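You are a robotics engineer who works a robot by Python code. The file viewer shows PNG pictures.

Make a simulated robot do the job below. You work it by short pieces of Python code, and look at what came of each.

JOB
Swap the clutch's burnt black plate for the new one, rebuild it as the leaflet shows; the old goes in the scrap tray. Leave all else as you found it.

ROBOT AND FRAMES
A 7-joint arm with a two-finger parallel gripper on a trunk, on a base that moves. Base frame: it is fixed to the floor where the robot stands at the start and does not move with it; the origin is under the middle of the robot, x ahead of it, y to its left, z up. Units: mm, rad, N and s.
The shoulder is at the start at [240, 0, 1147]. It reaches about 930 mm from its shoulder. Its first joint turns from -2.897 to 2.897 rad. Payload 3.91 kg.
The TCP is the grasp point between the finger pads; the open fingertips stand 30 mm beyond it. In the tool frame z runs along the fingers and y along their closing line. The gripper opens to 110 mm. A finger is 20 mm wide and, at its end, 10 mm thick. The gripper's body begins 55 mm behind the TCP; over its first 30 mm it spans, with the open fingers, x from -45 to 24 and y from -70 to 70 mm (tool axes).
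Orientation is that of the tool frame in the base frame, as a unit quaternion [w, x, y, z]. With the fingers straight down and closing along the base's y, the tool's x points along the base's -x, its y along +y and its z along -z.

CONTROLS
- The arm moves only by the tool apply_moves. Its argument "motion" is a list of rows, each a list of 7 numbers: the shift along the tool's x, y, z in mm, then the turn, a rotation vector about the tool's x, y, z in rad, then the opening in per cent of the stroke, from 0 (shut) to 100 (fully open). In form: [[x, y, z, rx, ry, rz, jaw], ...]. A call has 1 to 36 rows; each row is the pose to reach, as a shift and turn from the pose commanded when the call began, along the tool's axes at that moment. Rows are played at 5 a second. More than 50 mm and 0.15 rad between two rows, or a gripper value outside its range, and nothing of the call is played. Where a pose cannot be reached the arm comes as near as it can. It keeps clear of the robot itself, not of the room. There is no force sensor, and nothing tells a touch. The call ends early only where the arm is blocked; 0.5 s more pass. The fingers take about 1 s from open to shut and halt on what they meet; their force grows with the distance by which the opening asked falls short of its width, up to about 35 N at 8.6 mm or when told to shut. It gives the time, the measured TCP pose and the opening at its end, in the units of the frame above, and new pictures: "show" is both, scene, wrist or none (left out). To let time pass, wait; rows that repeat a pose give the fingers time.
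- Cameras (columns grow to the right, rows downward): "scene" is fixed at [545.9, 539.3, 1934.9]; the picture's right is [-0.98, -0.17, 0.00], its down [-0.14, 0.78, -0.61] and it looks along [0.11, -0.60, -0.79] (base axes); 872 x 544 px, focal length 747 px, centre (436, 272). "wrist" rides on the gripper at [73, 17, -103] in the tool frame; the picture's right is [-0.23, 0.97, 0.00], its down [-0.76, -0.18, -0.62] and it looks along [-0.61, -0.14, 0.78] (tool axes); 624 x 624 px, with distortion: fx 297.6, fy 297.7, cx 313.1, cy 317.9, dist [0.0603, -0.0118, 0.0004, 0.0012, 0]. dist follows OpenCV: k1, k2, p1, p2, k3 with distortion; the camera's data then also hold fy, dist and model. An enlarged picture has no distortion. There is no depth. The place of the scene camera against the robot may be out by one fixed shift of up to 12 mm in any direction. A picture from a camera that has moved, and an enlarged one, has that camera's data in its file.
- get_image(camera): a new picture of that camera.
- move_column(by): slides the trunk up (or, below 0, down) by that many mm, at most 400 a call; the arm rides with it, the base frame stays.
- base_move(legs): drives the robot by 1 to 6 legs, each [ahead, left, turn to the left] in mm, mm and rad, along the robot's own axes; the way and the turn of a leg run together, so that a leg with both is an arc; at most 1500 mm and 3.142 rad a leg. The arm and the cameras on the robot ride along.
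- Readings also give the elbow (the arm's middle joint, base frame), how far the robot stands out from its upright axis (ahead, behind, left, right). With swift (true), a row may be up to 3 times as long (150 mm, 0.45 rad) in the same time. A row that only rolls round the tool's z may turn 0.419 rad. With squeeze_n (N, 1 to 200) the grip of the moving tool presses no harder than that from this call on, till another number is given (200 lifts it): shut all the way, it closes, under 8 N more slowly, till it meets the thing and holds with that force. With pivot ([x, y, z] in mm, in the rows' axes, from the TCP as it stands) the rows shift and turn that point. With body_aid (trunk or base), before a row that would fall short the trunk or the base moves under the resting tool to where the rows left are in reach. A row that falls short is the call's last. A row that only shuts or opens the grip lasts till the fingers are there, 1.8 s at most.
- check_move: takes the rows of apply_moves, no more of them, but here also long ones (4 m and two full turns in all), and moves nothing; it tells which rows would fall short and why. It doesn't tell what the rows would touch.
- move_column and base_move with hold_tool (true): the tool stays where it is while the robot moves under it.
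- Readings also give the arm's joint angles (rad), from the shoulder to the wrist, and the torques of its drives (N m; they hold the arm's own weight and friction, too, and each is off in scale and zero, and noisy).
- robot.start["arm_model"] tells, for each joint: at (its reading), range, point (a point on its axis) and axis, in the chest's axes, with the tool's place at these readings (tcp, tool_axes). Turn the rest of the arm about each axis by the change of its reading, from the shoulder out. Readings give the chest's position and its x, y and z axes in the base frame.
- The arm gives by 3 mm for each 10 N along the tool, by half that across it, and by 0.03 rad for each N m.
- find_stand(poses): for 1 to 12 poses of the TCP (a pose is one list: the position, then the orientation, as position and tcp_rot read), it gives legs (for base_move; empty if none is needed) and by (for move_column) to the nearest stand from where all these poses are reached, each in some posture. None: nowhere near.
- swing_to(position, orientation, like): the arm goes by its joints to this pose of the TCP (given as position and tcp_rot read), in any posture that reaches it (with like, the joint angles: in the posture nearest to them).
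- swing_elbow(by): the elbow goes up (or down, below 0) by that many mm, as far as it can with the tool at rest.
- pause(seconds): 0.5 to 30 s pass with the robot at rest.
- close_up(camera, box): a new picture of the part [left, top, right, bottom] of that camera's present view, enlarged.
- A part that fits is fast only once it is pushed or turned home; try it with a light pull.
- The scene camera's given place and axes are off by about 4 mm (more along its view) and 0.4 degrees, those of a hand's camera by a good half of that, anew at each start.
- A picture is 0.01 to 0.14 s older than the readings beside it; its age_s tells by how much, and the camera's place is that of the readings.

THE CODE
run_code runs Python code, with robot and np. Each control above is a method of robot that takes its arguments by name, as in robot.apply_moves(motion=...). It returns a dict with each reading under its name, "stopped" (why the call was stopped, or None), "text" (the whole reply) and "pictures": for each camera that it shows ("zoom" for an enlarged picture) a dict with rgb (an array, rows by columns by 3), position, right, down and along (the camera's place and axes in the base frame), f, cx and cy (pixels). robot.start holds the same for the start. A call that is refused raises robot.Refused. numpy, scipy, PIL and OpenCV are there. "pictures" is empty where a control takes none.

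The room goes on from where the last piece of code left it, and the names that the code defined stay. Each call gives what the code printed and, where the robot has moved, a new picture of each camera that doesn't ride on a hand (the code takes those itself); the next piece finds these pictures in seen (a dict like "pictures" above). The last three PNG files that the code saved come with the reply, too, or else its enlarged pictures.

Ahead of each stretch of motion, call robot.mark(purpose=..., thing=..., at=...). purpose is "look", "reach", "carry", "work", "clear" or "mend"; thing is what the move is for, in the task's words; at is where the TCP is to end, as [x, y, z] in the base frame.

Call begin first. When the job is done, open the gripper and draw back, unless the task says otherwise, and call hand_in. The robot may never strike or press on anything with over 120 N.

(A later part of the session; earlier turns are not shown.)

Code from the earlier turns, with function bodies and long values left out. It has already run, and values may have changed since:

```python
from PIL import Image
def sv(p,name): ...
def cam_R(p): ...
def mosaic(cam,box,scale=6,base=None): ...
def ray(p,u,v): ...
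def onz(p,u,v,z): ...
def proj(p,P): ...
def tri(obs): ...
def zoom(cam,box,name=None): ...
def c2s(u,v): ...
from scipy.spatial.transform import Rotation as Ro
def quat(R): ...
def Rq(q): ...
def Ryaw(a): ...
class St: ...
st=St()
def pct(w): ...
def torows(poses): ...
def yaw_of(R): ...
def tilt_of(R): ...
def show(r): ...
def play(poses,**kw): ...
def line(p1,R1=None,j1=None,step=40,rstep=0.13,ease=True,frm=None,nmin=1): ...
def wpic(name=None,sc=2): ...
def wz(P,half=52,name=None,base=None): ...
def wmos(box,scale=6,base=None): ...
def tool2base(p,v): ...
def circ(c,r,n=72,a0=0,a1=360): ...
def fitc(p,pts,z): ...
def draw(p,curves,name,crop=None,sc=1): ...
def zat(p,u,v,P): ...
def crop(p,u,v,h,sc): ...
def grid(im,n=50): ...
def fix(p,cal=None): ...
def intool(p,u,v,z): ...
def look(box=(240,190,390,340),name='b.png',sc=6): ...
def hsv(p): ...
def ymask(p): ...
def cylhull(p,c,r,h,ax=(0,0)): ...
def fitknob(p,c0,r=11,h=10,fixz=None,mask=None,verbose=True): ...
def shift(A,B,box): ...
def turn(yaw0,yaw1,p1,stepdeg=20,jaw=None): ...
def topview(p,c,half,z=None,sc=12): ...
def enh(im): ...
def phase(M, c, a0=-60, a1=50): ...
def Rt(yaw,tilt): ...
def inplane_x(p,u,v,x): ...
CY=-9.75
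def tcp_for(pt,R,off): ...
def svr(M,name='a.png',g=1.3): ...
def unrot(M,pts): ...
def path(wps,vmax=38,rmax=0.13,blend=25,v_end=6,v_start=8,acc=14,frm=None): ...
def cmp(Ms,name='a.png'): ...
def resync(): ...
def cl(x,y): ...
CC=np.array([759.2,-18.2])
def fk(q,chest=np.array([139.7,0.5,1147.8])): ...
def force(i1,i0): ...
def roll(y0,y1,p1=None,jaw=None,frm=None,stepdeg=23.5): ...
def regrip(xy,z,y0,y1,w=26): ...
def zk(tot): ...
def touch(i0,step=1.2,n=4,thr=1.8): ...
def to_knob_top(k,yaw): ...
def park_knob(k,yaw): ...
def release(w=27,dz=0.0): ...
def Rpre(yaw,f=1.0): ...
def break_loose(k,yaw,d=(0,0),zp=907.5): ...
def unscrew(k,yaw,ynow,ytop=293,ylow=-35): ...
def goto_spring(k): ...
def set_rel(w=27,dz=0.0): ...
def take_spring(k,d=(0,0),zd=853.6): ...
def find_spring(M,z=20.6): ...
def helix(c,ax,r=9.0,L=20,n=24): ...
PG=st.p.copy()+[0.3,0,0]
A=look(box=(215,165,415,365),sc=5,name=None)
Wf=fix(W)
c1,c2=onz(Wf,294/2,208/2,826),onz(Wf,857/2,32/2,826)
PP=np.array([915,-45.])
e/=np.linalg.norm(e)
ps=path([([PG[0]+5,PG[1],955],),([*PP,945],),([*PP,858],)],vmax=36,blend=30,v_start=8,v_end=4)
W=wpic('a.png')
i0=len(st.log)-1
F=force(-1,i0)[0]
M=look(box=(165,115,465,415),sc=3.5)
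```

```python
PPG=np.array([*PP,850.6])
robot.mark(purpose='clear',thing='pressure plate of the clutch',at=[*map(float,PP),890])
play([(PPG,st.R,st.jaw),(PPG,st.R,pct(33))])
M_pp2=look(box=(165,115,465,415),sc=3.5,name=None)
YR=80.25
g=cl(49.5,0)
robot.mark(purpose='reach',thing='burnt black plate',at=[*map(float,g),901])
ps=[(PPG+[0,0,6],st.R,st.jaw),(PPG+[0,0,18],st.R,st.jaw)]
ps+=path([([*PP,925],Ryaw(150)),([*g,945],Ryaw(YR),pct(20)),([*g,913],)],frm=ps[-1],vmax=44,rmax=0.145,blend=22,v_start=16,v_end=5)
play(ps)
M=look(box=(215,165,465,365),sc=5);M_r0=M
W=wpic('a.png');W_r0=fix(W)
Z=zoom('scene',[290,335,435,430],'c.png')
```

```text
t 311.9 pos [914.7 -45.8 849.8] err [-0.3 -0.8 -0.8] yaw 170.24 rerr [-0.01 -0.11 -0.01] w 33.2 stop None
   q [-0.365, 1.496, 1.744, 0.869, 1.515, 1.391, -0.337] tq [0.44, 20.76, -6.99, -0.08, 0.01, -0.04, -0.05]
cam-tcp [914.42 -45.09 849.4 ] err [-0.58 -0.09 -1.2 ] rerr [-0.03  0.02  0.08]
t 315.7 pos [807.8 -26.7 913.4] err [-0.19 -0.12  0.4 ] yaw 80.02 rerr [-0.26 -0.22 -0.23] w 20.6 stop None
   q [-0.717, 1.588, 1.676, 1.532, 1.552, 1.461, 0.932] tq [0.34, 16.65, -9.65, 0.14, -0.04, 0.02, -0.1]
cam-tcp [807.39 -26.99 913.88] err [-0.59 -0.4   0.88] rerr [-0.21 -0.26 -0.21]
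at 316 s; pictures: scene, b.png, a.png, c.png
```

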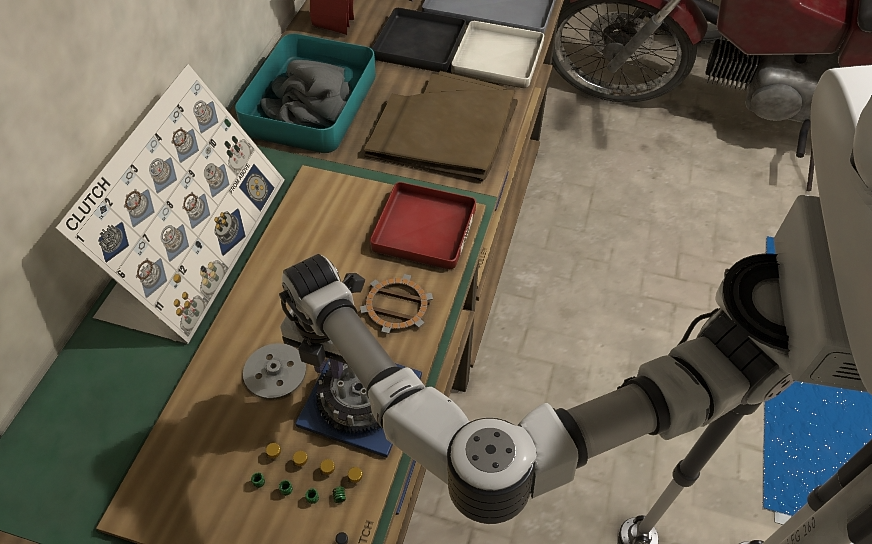

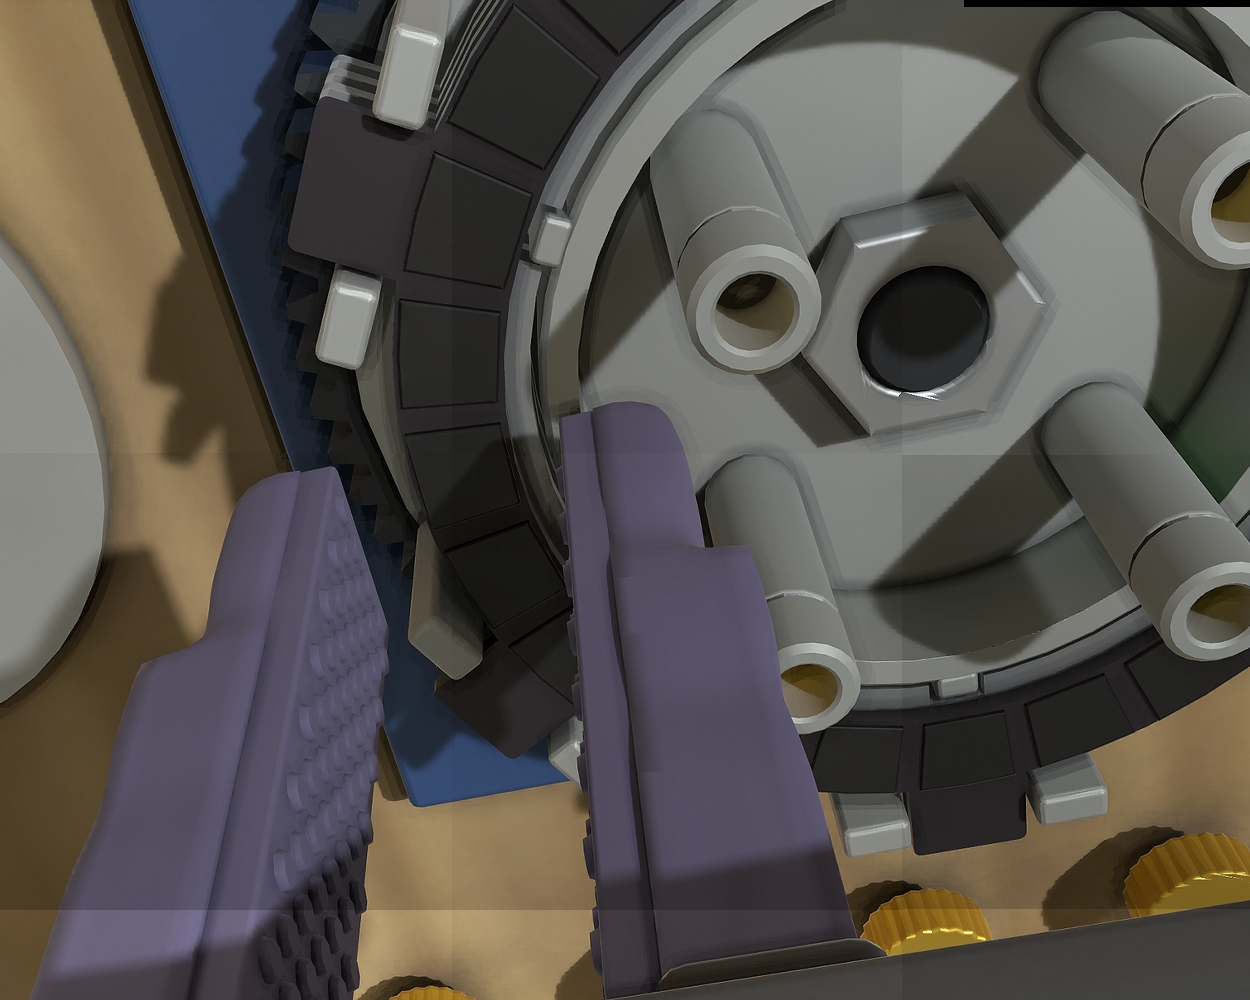

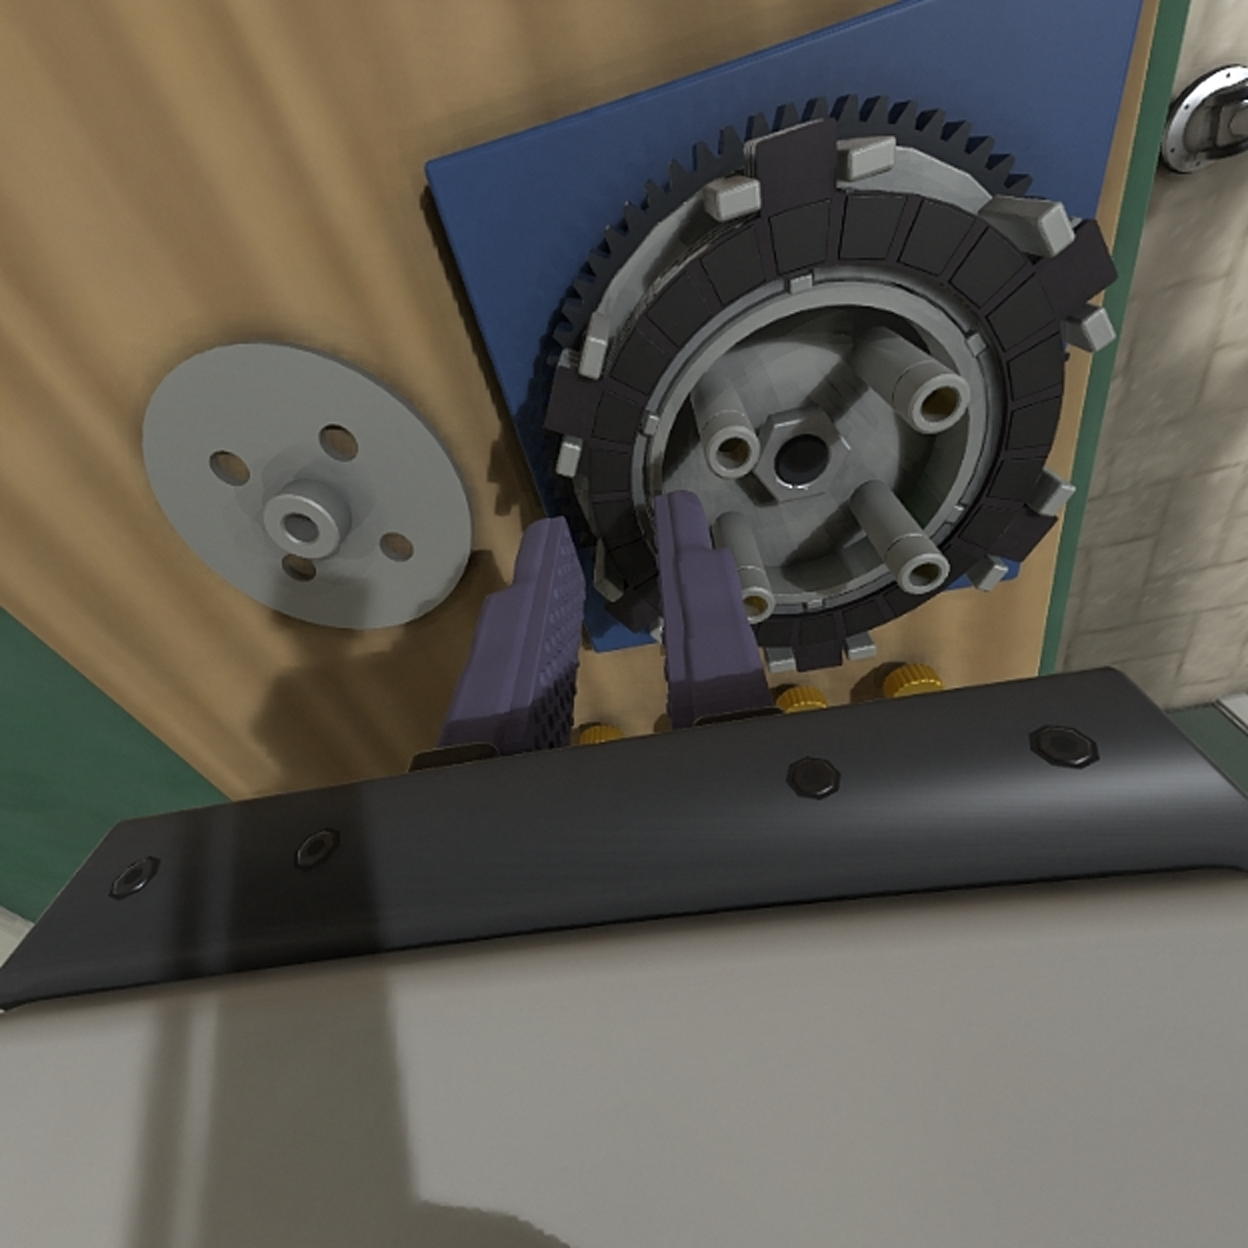

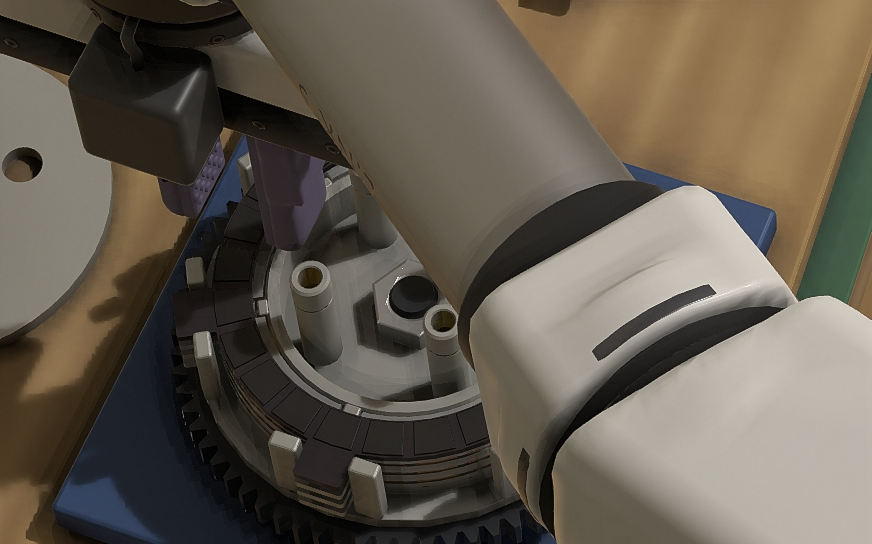

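```python
Mr=fix(wmos((262,50,562,350),6));S_r=Z
Image.fromarray(np.clip(Mr['rgb'].astype(float)*1.5,0,255).astype(np.uint8)).save('a.png')
T=topview(Mr,[*CC,871],75,871,sc=9);Image.fromarray(np.clip(T.astype(float)*1.6,0,255).astype(np.uint8)).save('b.png')
T2=topview(S_r,[*(CC+[13,-8]),871],75,871,sc=9);Image.fromarray(np.clip(T2.astype(float)*1.6,0,255).astype(np.uint8)).save('c.png')
print(Mr['position'],Mr['tcp'])
```

```text
[ 776.12290471  -93.38985596 1013.0859449 ] [807.39285614 -26.98631586 913.8779815 ]
at 316 s; pictures: a.png, b.png, c.png
```

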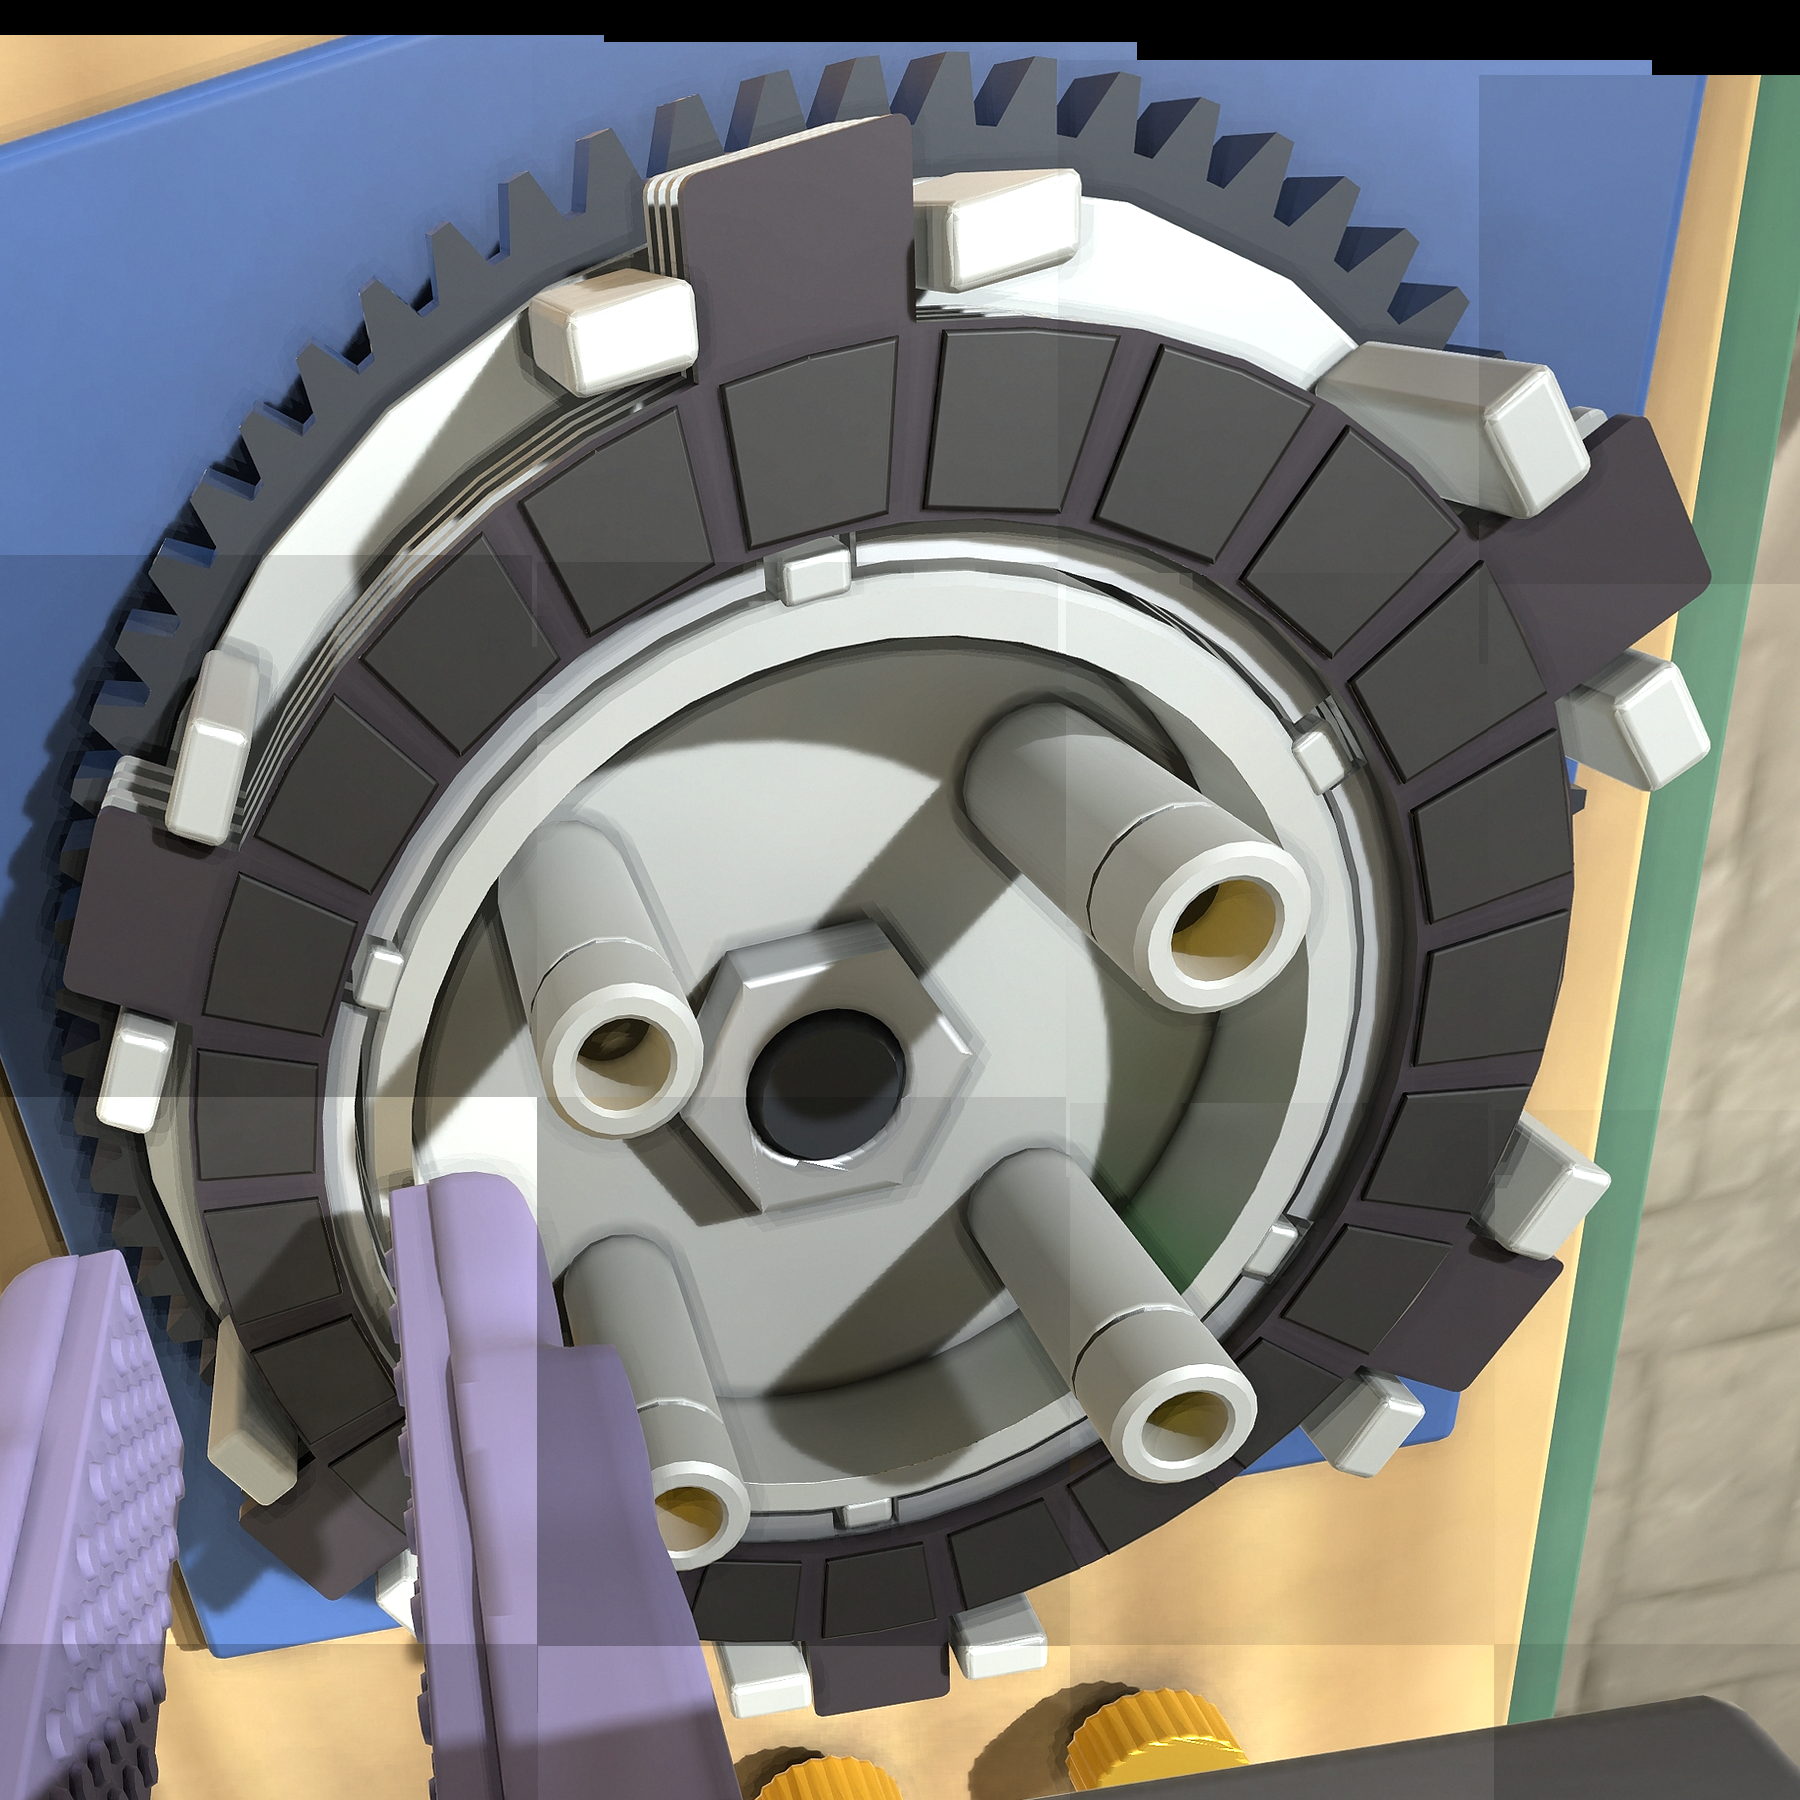

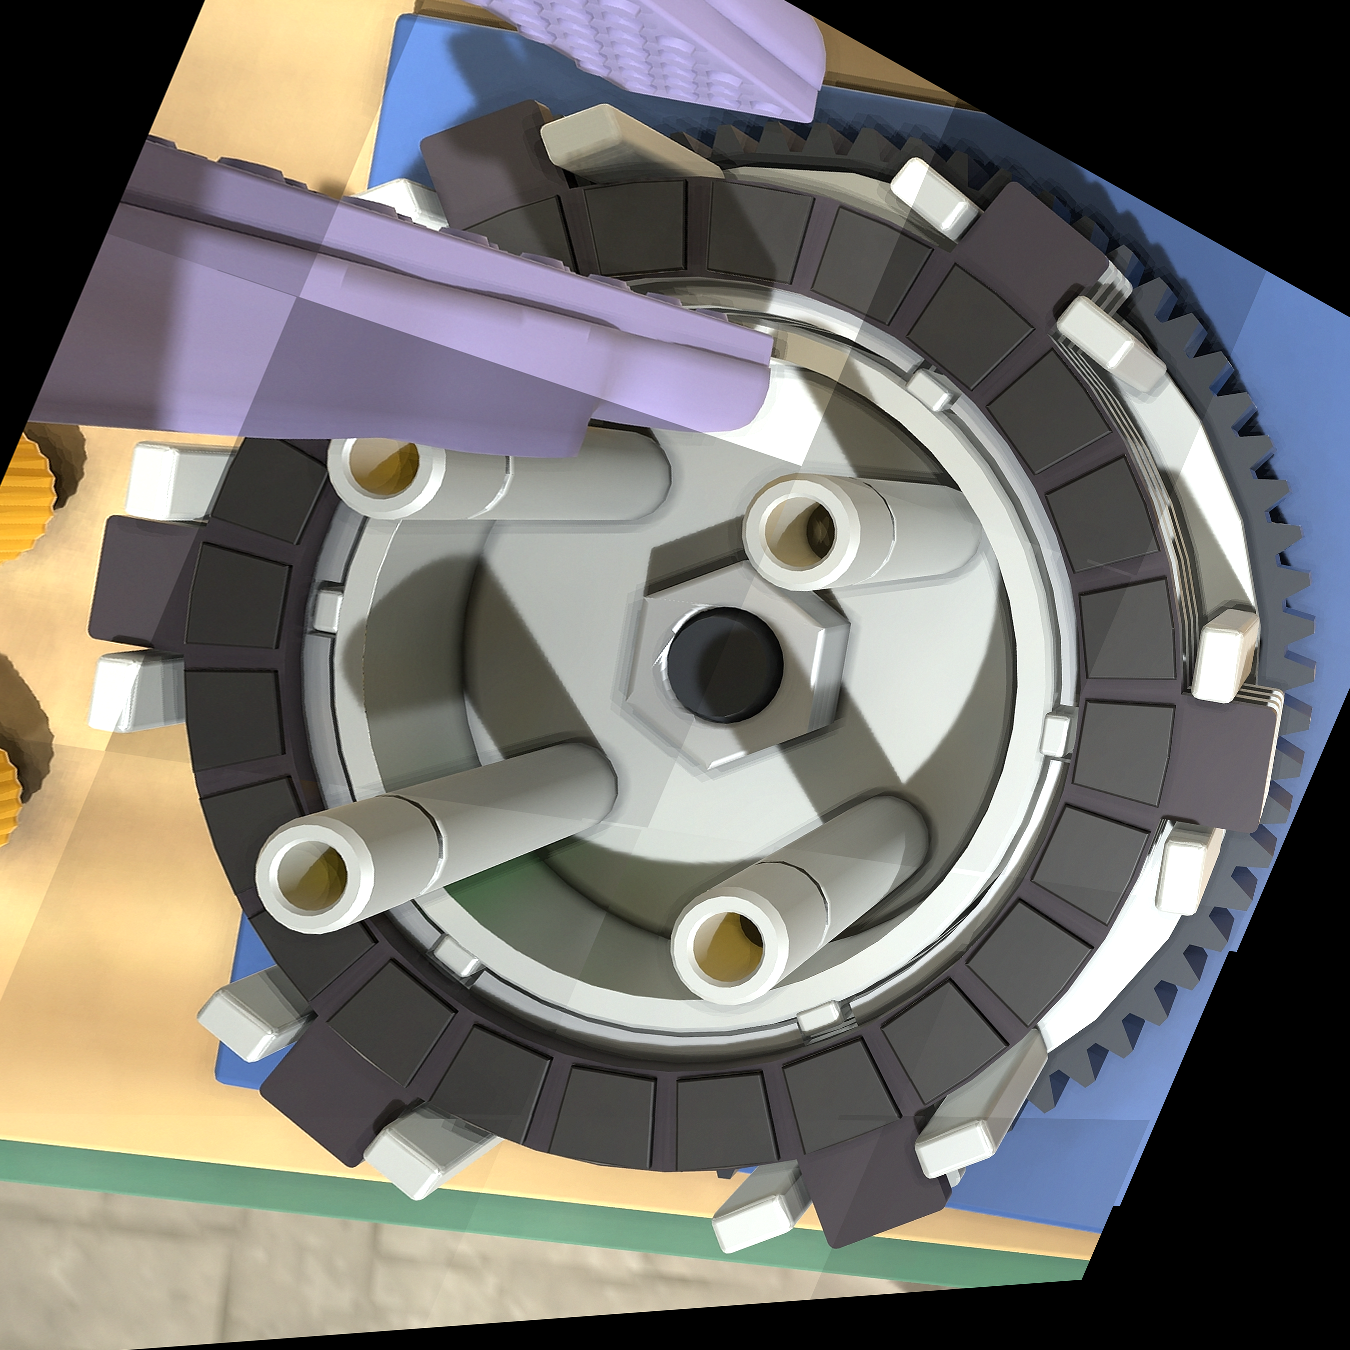

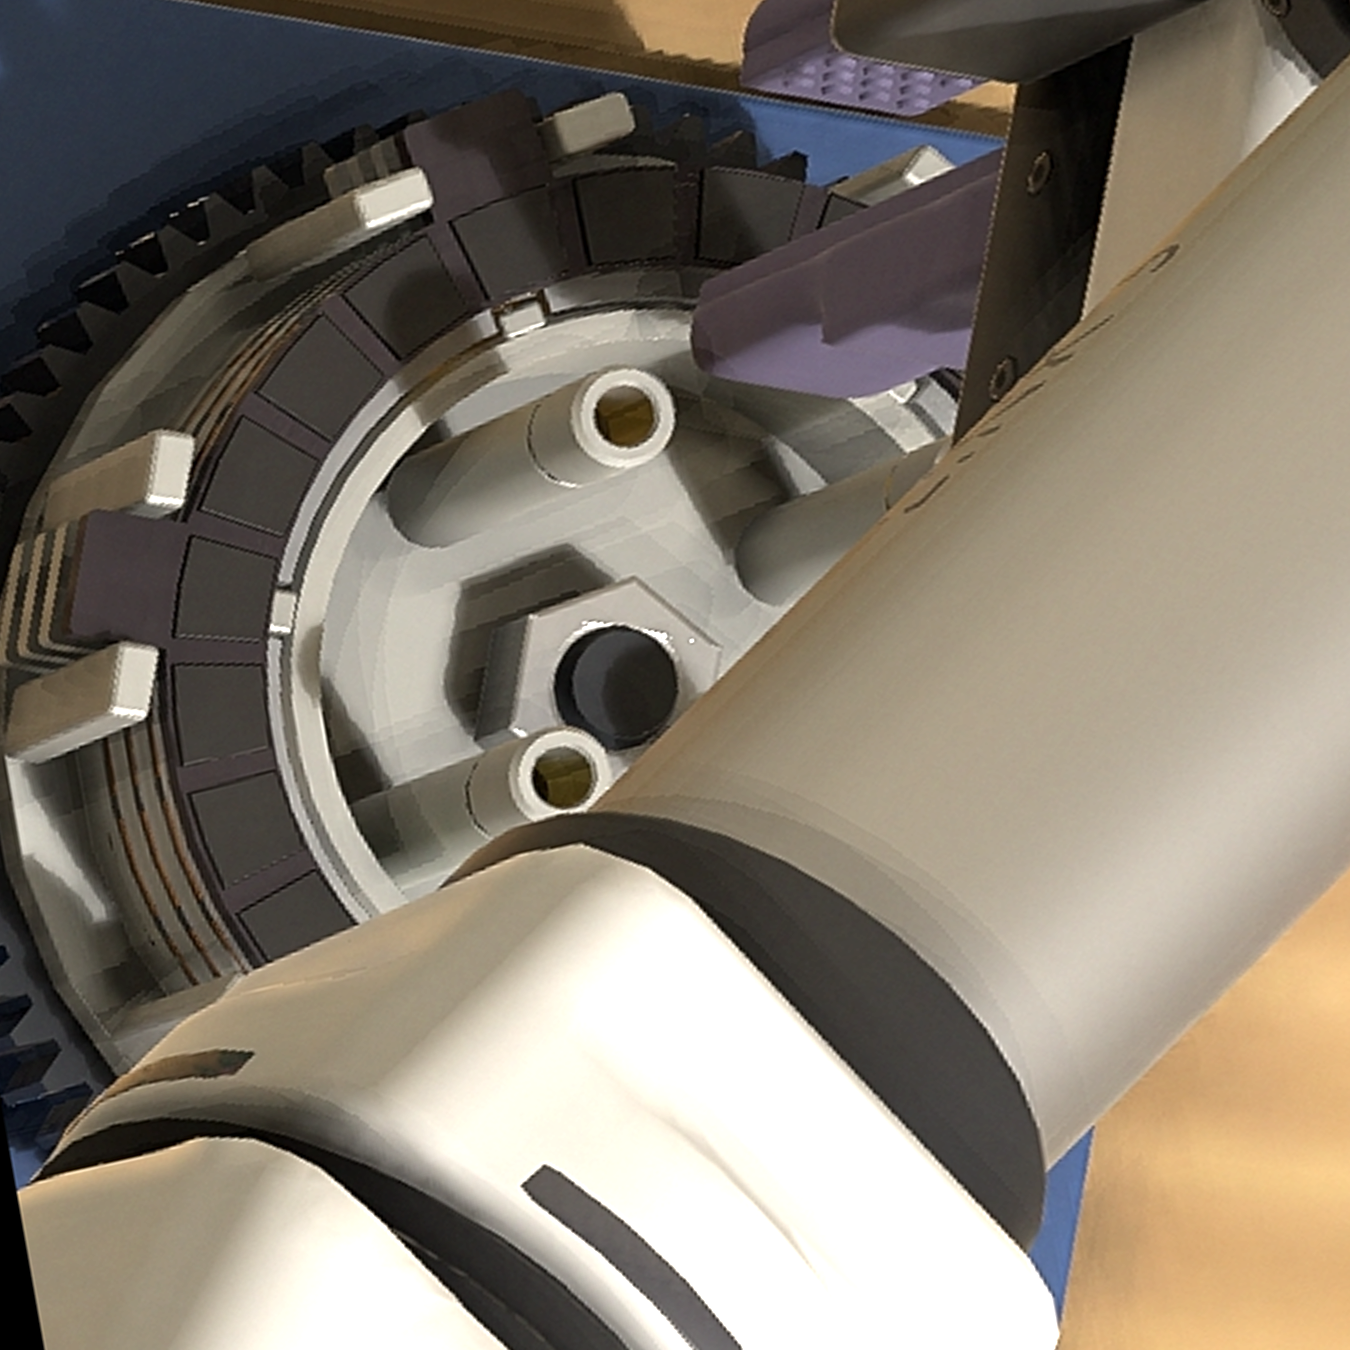

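```python
g=st.p[:2].copy()
robot.mark(purpose='reach',thing='burnt black plate',at=[*map(float,g),897.5])
i0=len(st.log)-1
play([(np.array([*g,z]),st.R,st.jaw) for z in (907,902.5,899.5,897.8)])
print(force(-1,i0))
M=look(box=(240,190,390,340));M_r1=M
```

```text
t 316.8 pos [807.8 -27.3 898.2] err [-0.19 -0.72  0.4 ] yaw 80.02 rerr [-0.26 -0.22 -0.23] w 20.6 stop None
   q [-0.71, 1.569, 1.695, 1.52, 1.567, 1.44, 0.935] tq [1.34, 15.44, -8.85, -0.13, -0.06, -0.12, -0.01]
(array([ 0.5, -0.6, -2.7]), array([ 0.66, -0.07, -0.04, -0.34, -0.  ,  0.04,  0.09]))
cam-tcp [807.28 -26.78 898.45] err [-0.71 -0.2   0.65] rerr [-0.18 -0.32 -0.11]
at 317 s; pictures: scene, b.png
```

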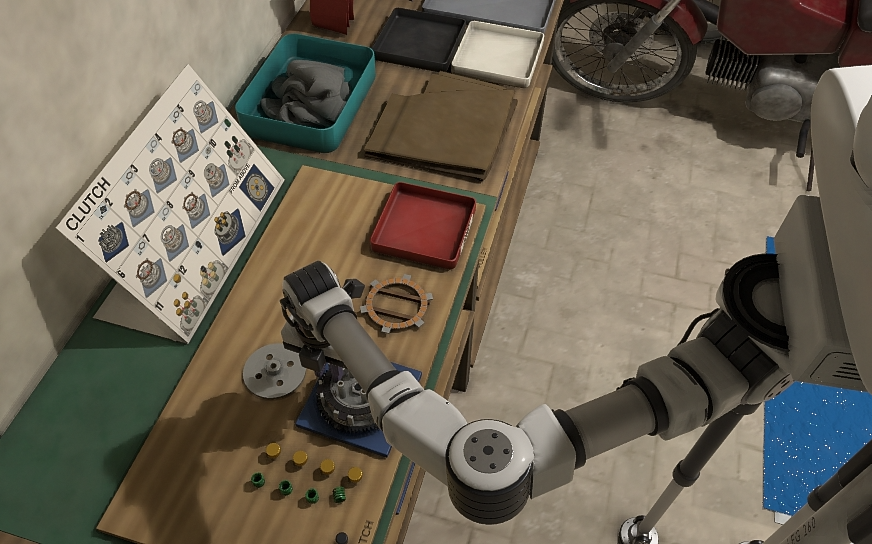

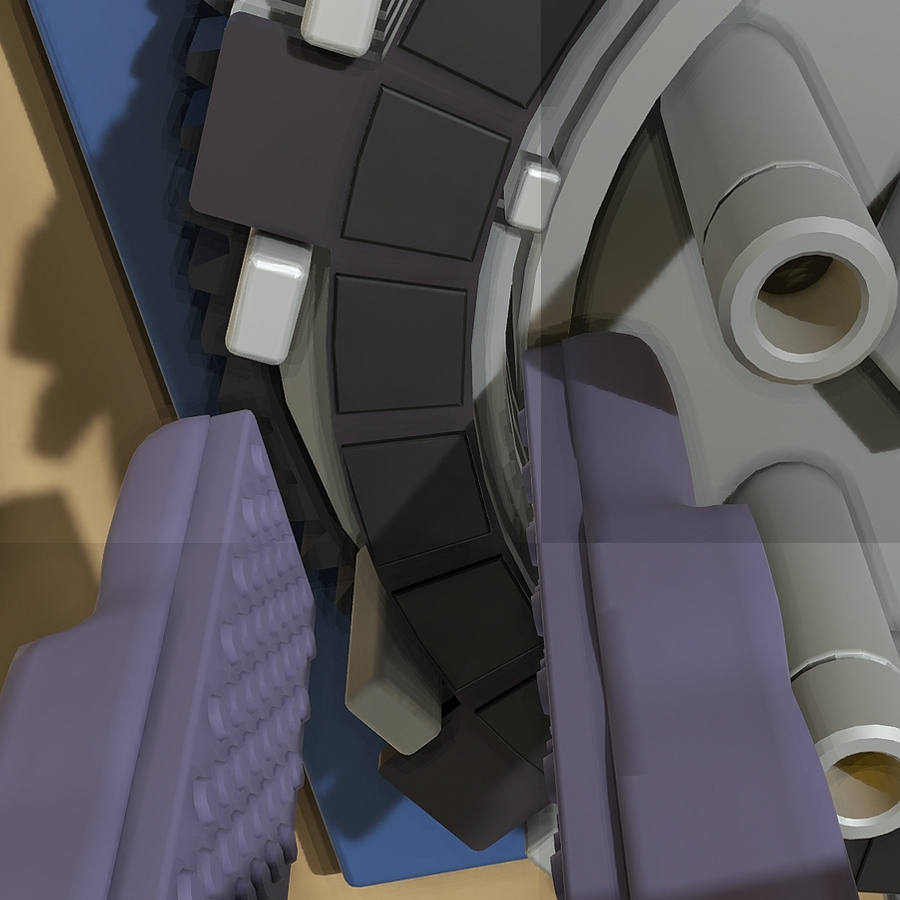

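```python
p=np.array([*g,897.0])
play([(p,st.R,st.jaw),(p,st.R,0)])
print(force(-1,i0))
M=look(box=(240,190,390,340));M_r2=M
```

```text
t 317.5 pos [806.9 -27.7 899.1] err [-1.09 -1.12  2.1 ] yaw 80.02 rerr [-0.19 -0.31 -0.23] w 11.3 stop None
   q [-0.71, 1.569, 1.696, 1.524, 1.569, 1.442, 0.932] tq [1.06, 14.69, -7.98, 0.16, 0.05, -0.27, -0.05]
(array([ 1.1, -0.8, -5.1]), array([0.31, 0.06, 0.04, 0.05, 0.03, 0.02, 0.05]))
cam-tcp [807.59 -26.11 898.86] err [-0.4   0.47  1.86] rerr [-0.01 -0.33 -0.19]
at 318 s; pictures: scene, b.png
```

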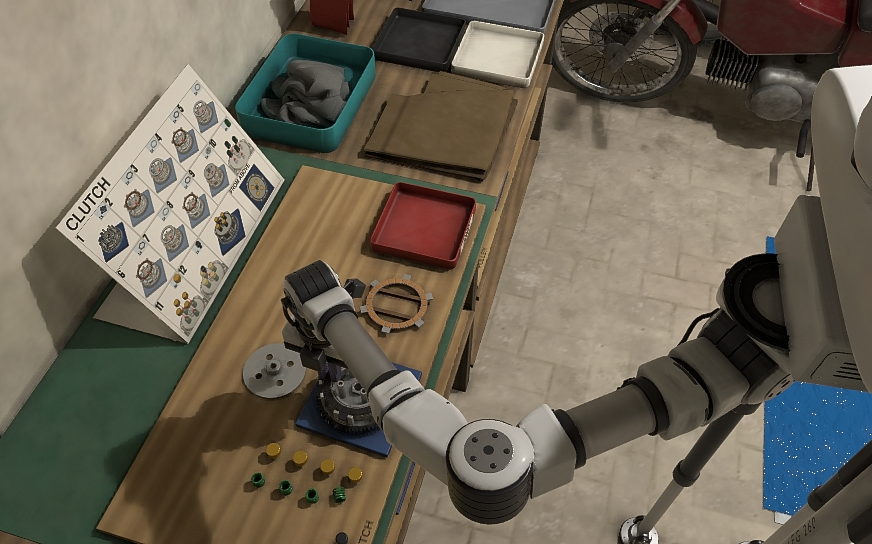

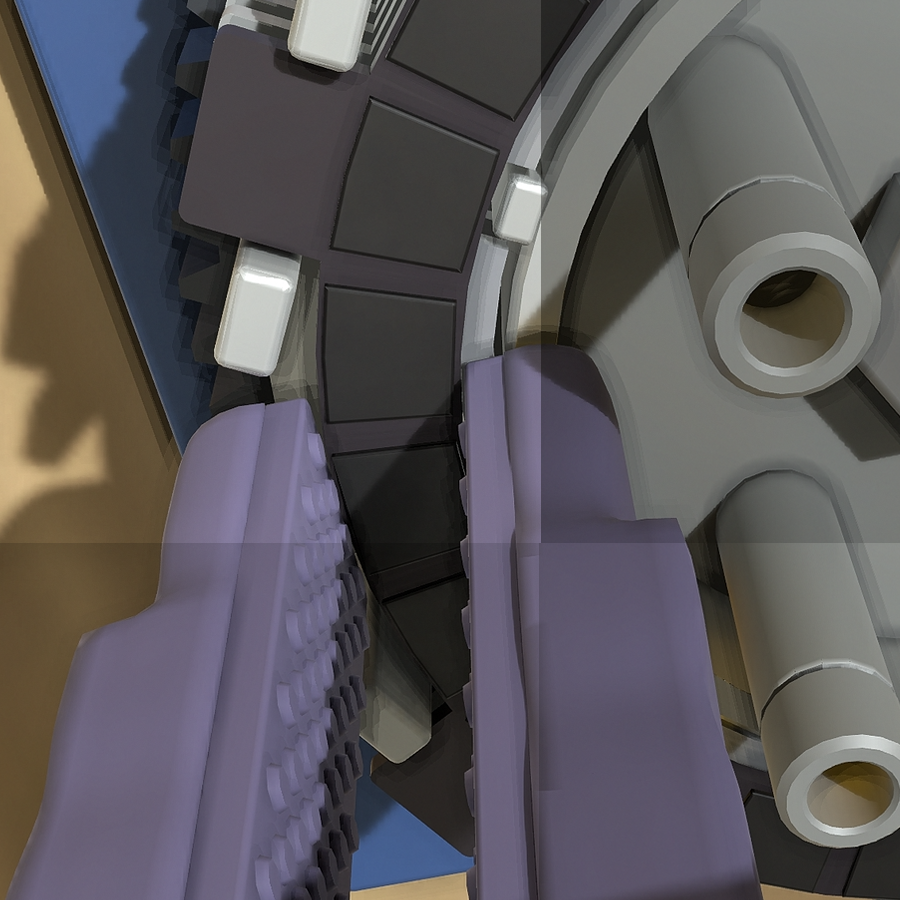

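```python
robot.mark(purpose='carry',thing='burnt black plate',at=[*map(float,g),940])
play([(np.array([g[0]-0.5,g[1],z]),st.R,0) for z in (899,901.5,904.5,908)])
print(force(-1,i0))
Mr3=fix(wmos((242,50,582,390),4));Image.fromarray(np.clip(Mr3['rgb'].astype(float)*1.4,0,255).astype(np.uint8)).save('a.png')
Z=zoom('scene',[290,335,435,430],'c.png')
```

```text
t 318.8 pos [807.8 -27.8 906. ] err [ 0.31 -1.22 -2.  ] yaw 80.02 rerr [-0.19 -0.31 -0.23] w 11.2 stop None
   q [-0.714, 1.58, 1.684, 1.527, 1.557, 1.452, 0.932] tq [0.38, 16.98, -9.26, 0.16, 0.1, -0.08, -0.08]
(array([ 0.6,  0.1, -0.6]), array([ 0.1 ,  0.41,  0.27,  0.21,  0.02, -0.01,  0.02]))
at 319 s; pictures: scene, a.png, c.png
```

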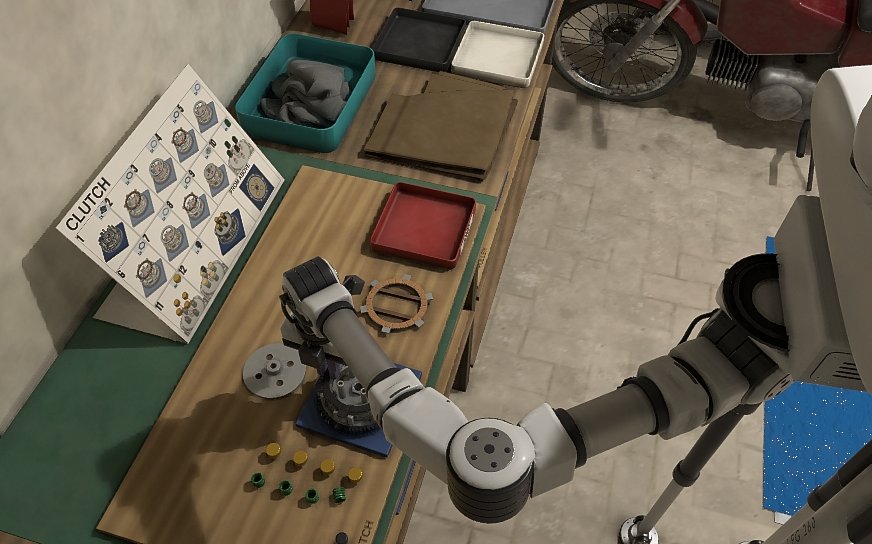

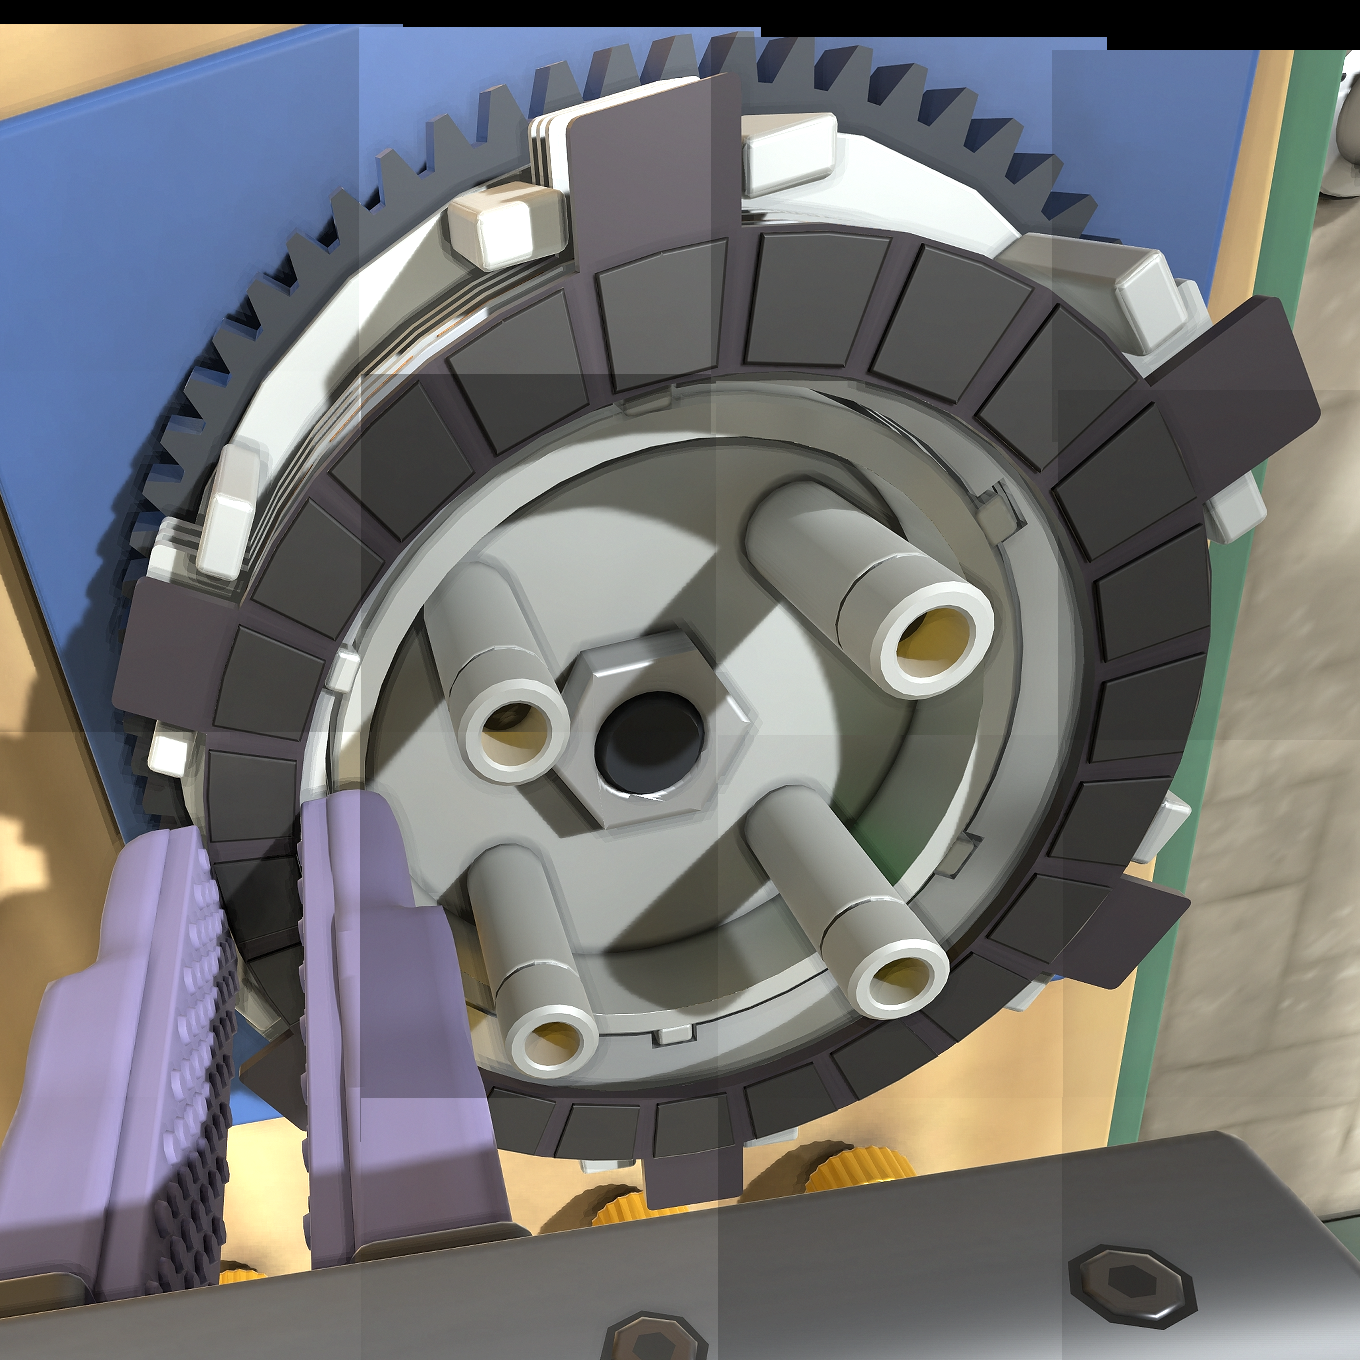

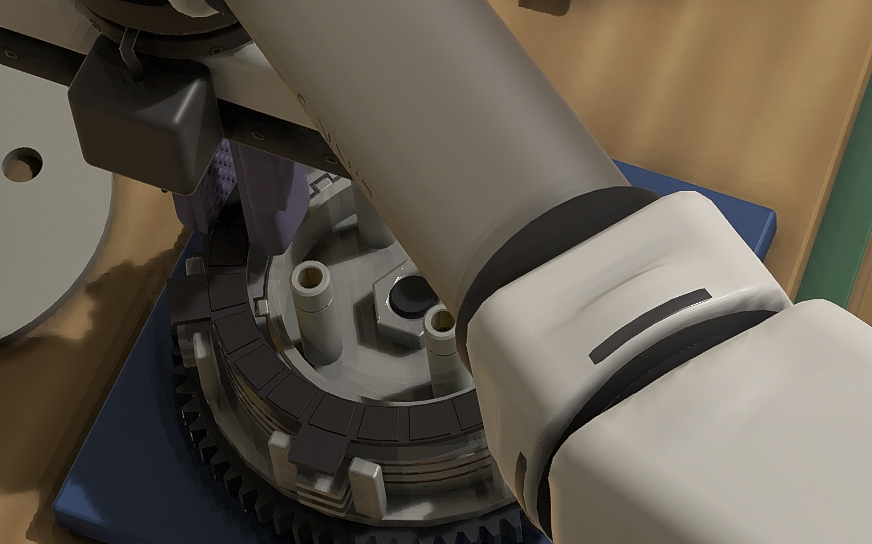

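```python
from scipy.optimize import least_squares
p0=[(720,383),(898,337),(888,513),(750,551),(1351,681),(1483,561),(1546,694),(1405,782),(1282,1294),(1349,1224),(1452,1257),(1374,1354),(240,873),(357,922),(323,1037),(203,1008)]
p1=[(596,272),(728,238),(716,366),(613,393),(1054,487),(1155,402),(1198,499),(1092,562),(987,925),(1040,874),(1114,898),(1054,968),(241,625),(325,662),(298,743),(214,721)]
X=np.array([onz(Mr,u,v,869.5) for u,v in p0]);c0=np.array([758.9,-17.8,869.5])
print(np.linalg.norm(X-c0,axis=1).round(1));print((np.degrees(np.arctan2((X-c0)[:,1],(X-c0)[:,0]))-CY).round(1))
def res(x): return (proj(Mr3,(X-c0)@Ro.from_rotvec(x[3:]).as_matrix().T+c0+x[:3])-np.array(p1)).ravel()
s=least_squares(res,np.r_[0,0,8,0,0,0.]);print(s.x[:3].round(2),np.degrees(s.x[3:]).round(2),np.abs(s.fun).max().round(1),Mr3['tcp'])
ZT=zoom('scene',[350,170,495,280],'a.png')
```

```text
[56.  55.7 45.7 45.7 45.5 55.5 55.4 45.5 43.9 45.5 56.1 55.9 55.8 45.9
 45.8 55.8]
[ -83.7  -95.6  -95.5  -83.7 -143.6 -143.6 -155.6 -155.5  146.6  156.3
  155.   144.4  -35.9  -36.   -24.   -24.5]
[-0.11  0.57  7.83] [ 0.27  0.17 -0.01] 2.8 [807.72501912 -26.67387915 906.27966742]
at 319 s; pictures: a.png
```

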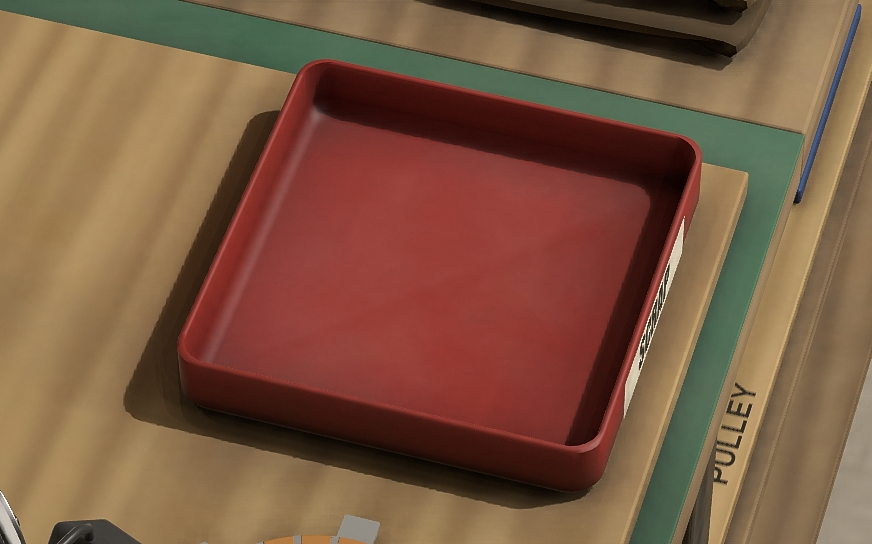

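```python
for z in (835,845):
    C=np.array([onz(ZT,u,v,z) for u,v in [(305,55),(709,137),(597,456),(171,358)]]);print(C.round(0).tolist(),C.mean(0).round(1))
TRc=C.mean(0)[:2]-[15,-9.5];print(TRc)
off=g-np.array([758.9,-17.8])
tg=TRc+off
robot.mark(purpose='carry',thing='burnt black plate',at=[*map(float,tg),850])
ps=[(np.array([g[0]-0.5,g[1],z]),st.R,0) for z in (914,922)]
ps+=path([([g[0]-0.5,g[1],955],),([tg[0]+12,tg[1]+130,940],),([*tg,925],),([*tg,892],)],frm=ps[-1],vmax=36,blend=20,acc=8,v_start=9,v_end=5)
print(len(ps))
play(ps)
W=wpic('a.png');W_tr=fix(W)
```

```text
[[815.0, -517.0, 835.0], [643.0, -500.0, 835.0], [662.0, -328.0, 835.0], [833.0, -347.0, 835.0]] [ 738.3 -422.8  835. ]
[[813.0, -507.0, 845.0], [642.0, -490.0, 845.0], [661.0, -320.0, 845.0], [830.0, -339.0, 845.0]] [ 736.5 -414.1  845. ]
[ 721.50643331 -404.55469753]
18
t 322.7 pos [ 769.1 -415.3  892.3] err [-1.49 -1.96  0.3 ] yaw 80.18 rerr [ 0.    0.   -0.07] w 11.2 stop None
   q [0.195, 1.539, 1.691, 0.939, 1.527, 1.452, 0.609] tq [0.66, 20.24, -7.36, 0.06, 0.05, -0.06, -0.08]
at 323 s; pictures: scene, a.png
```

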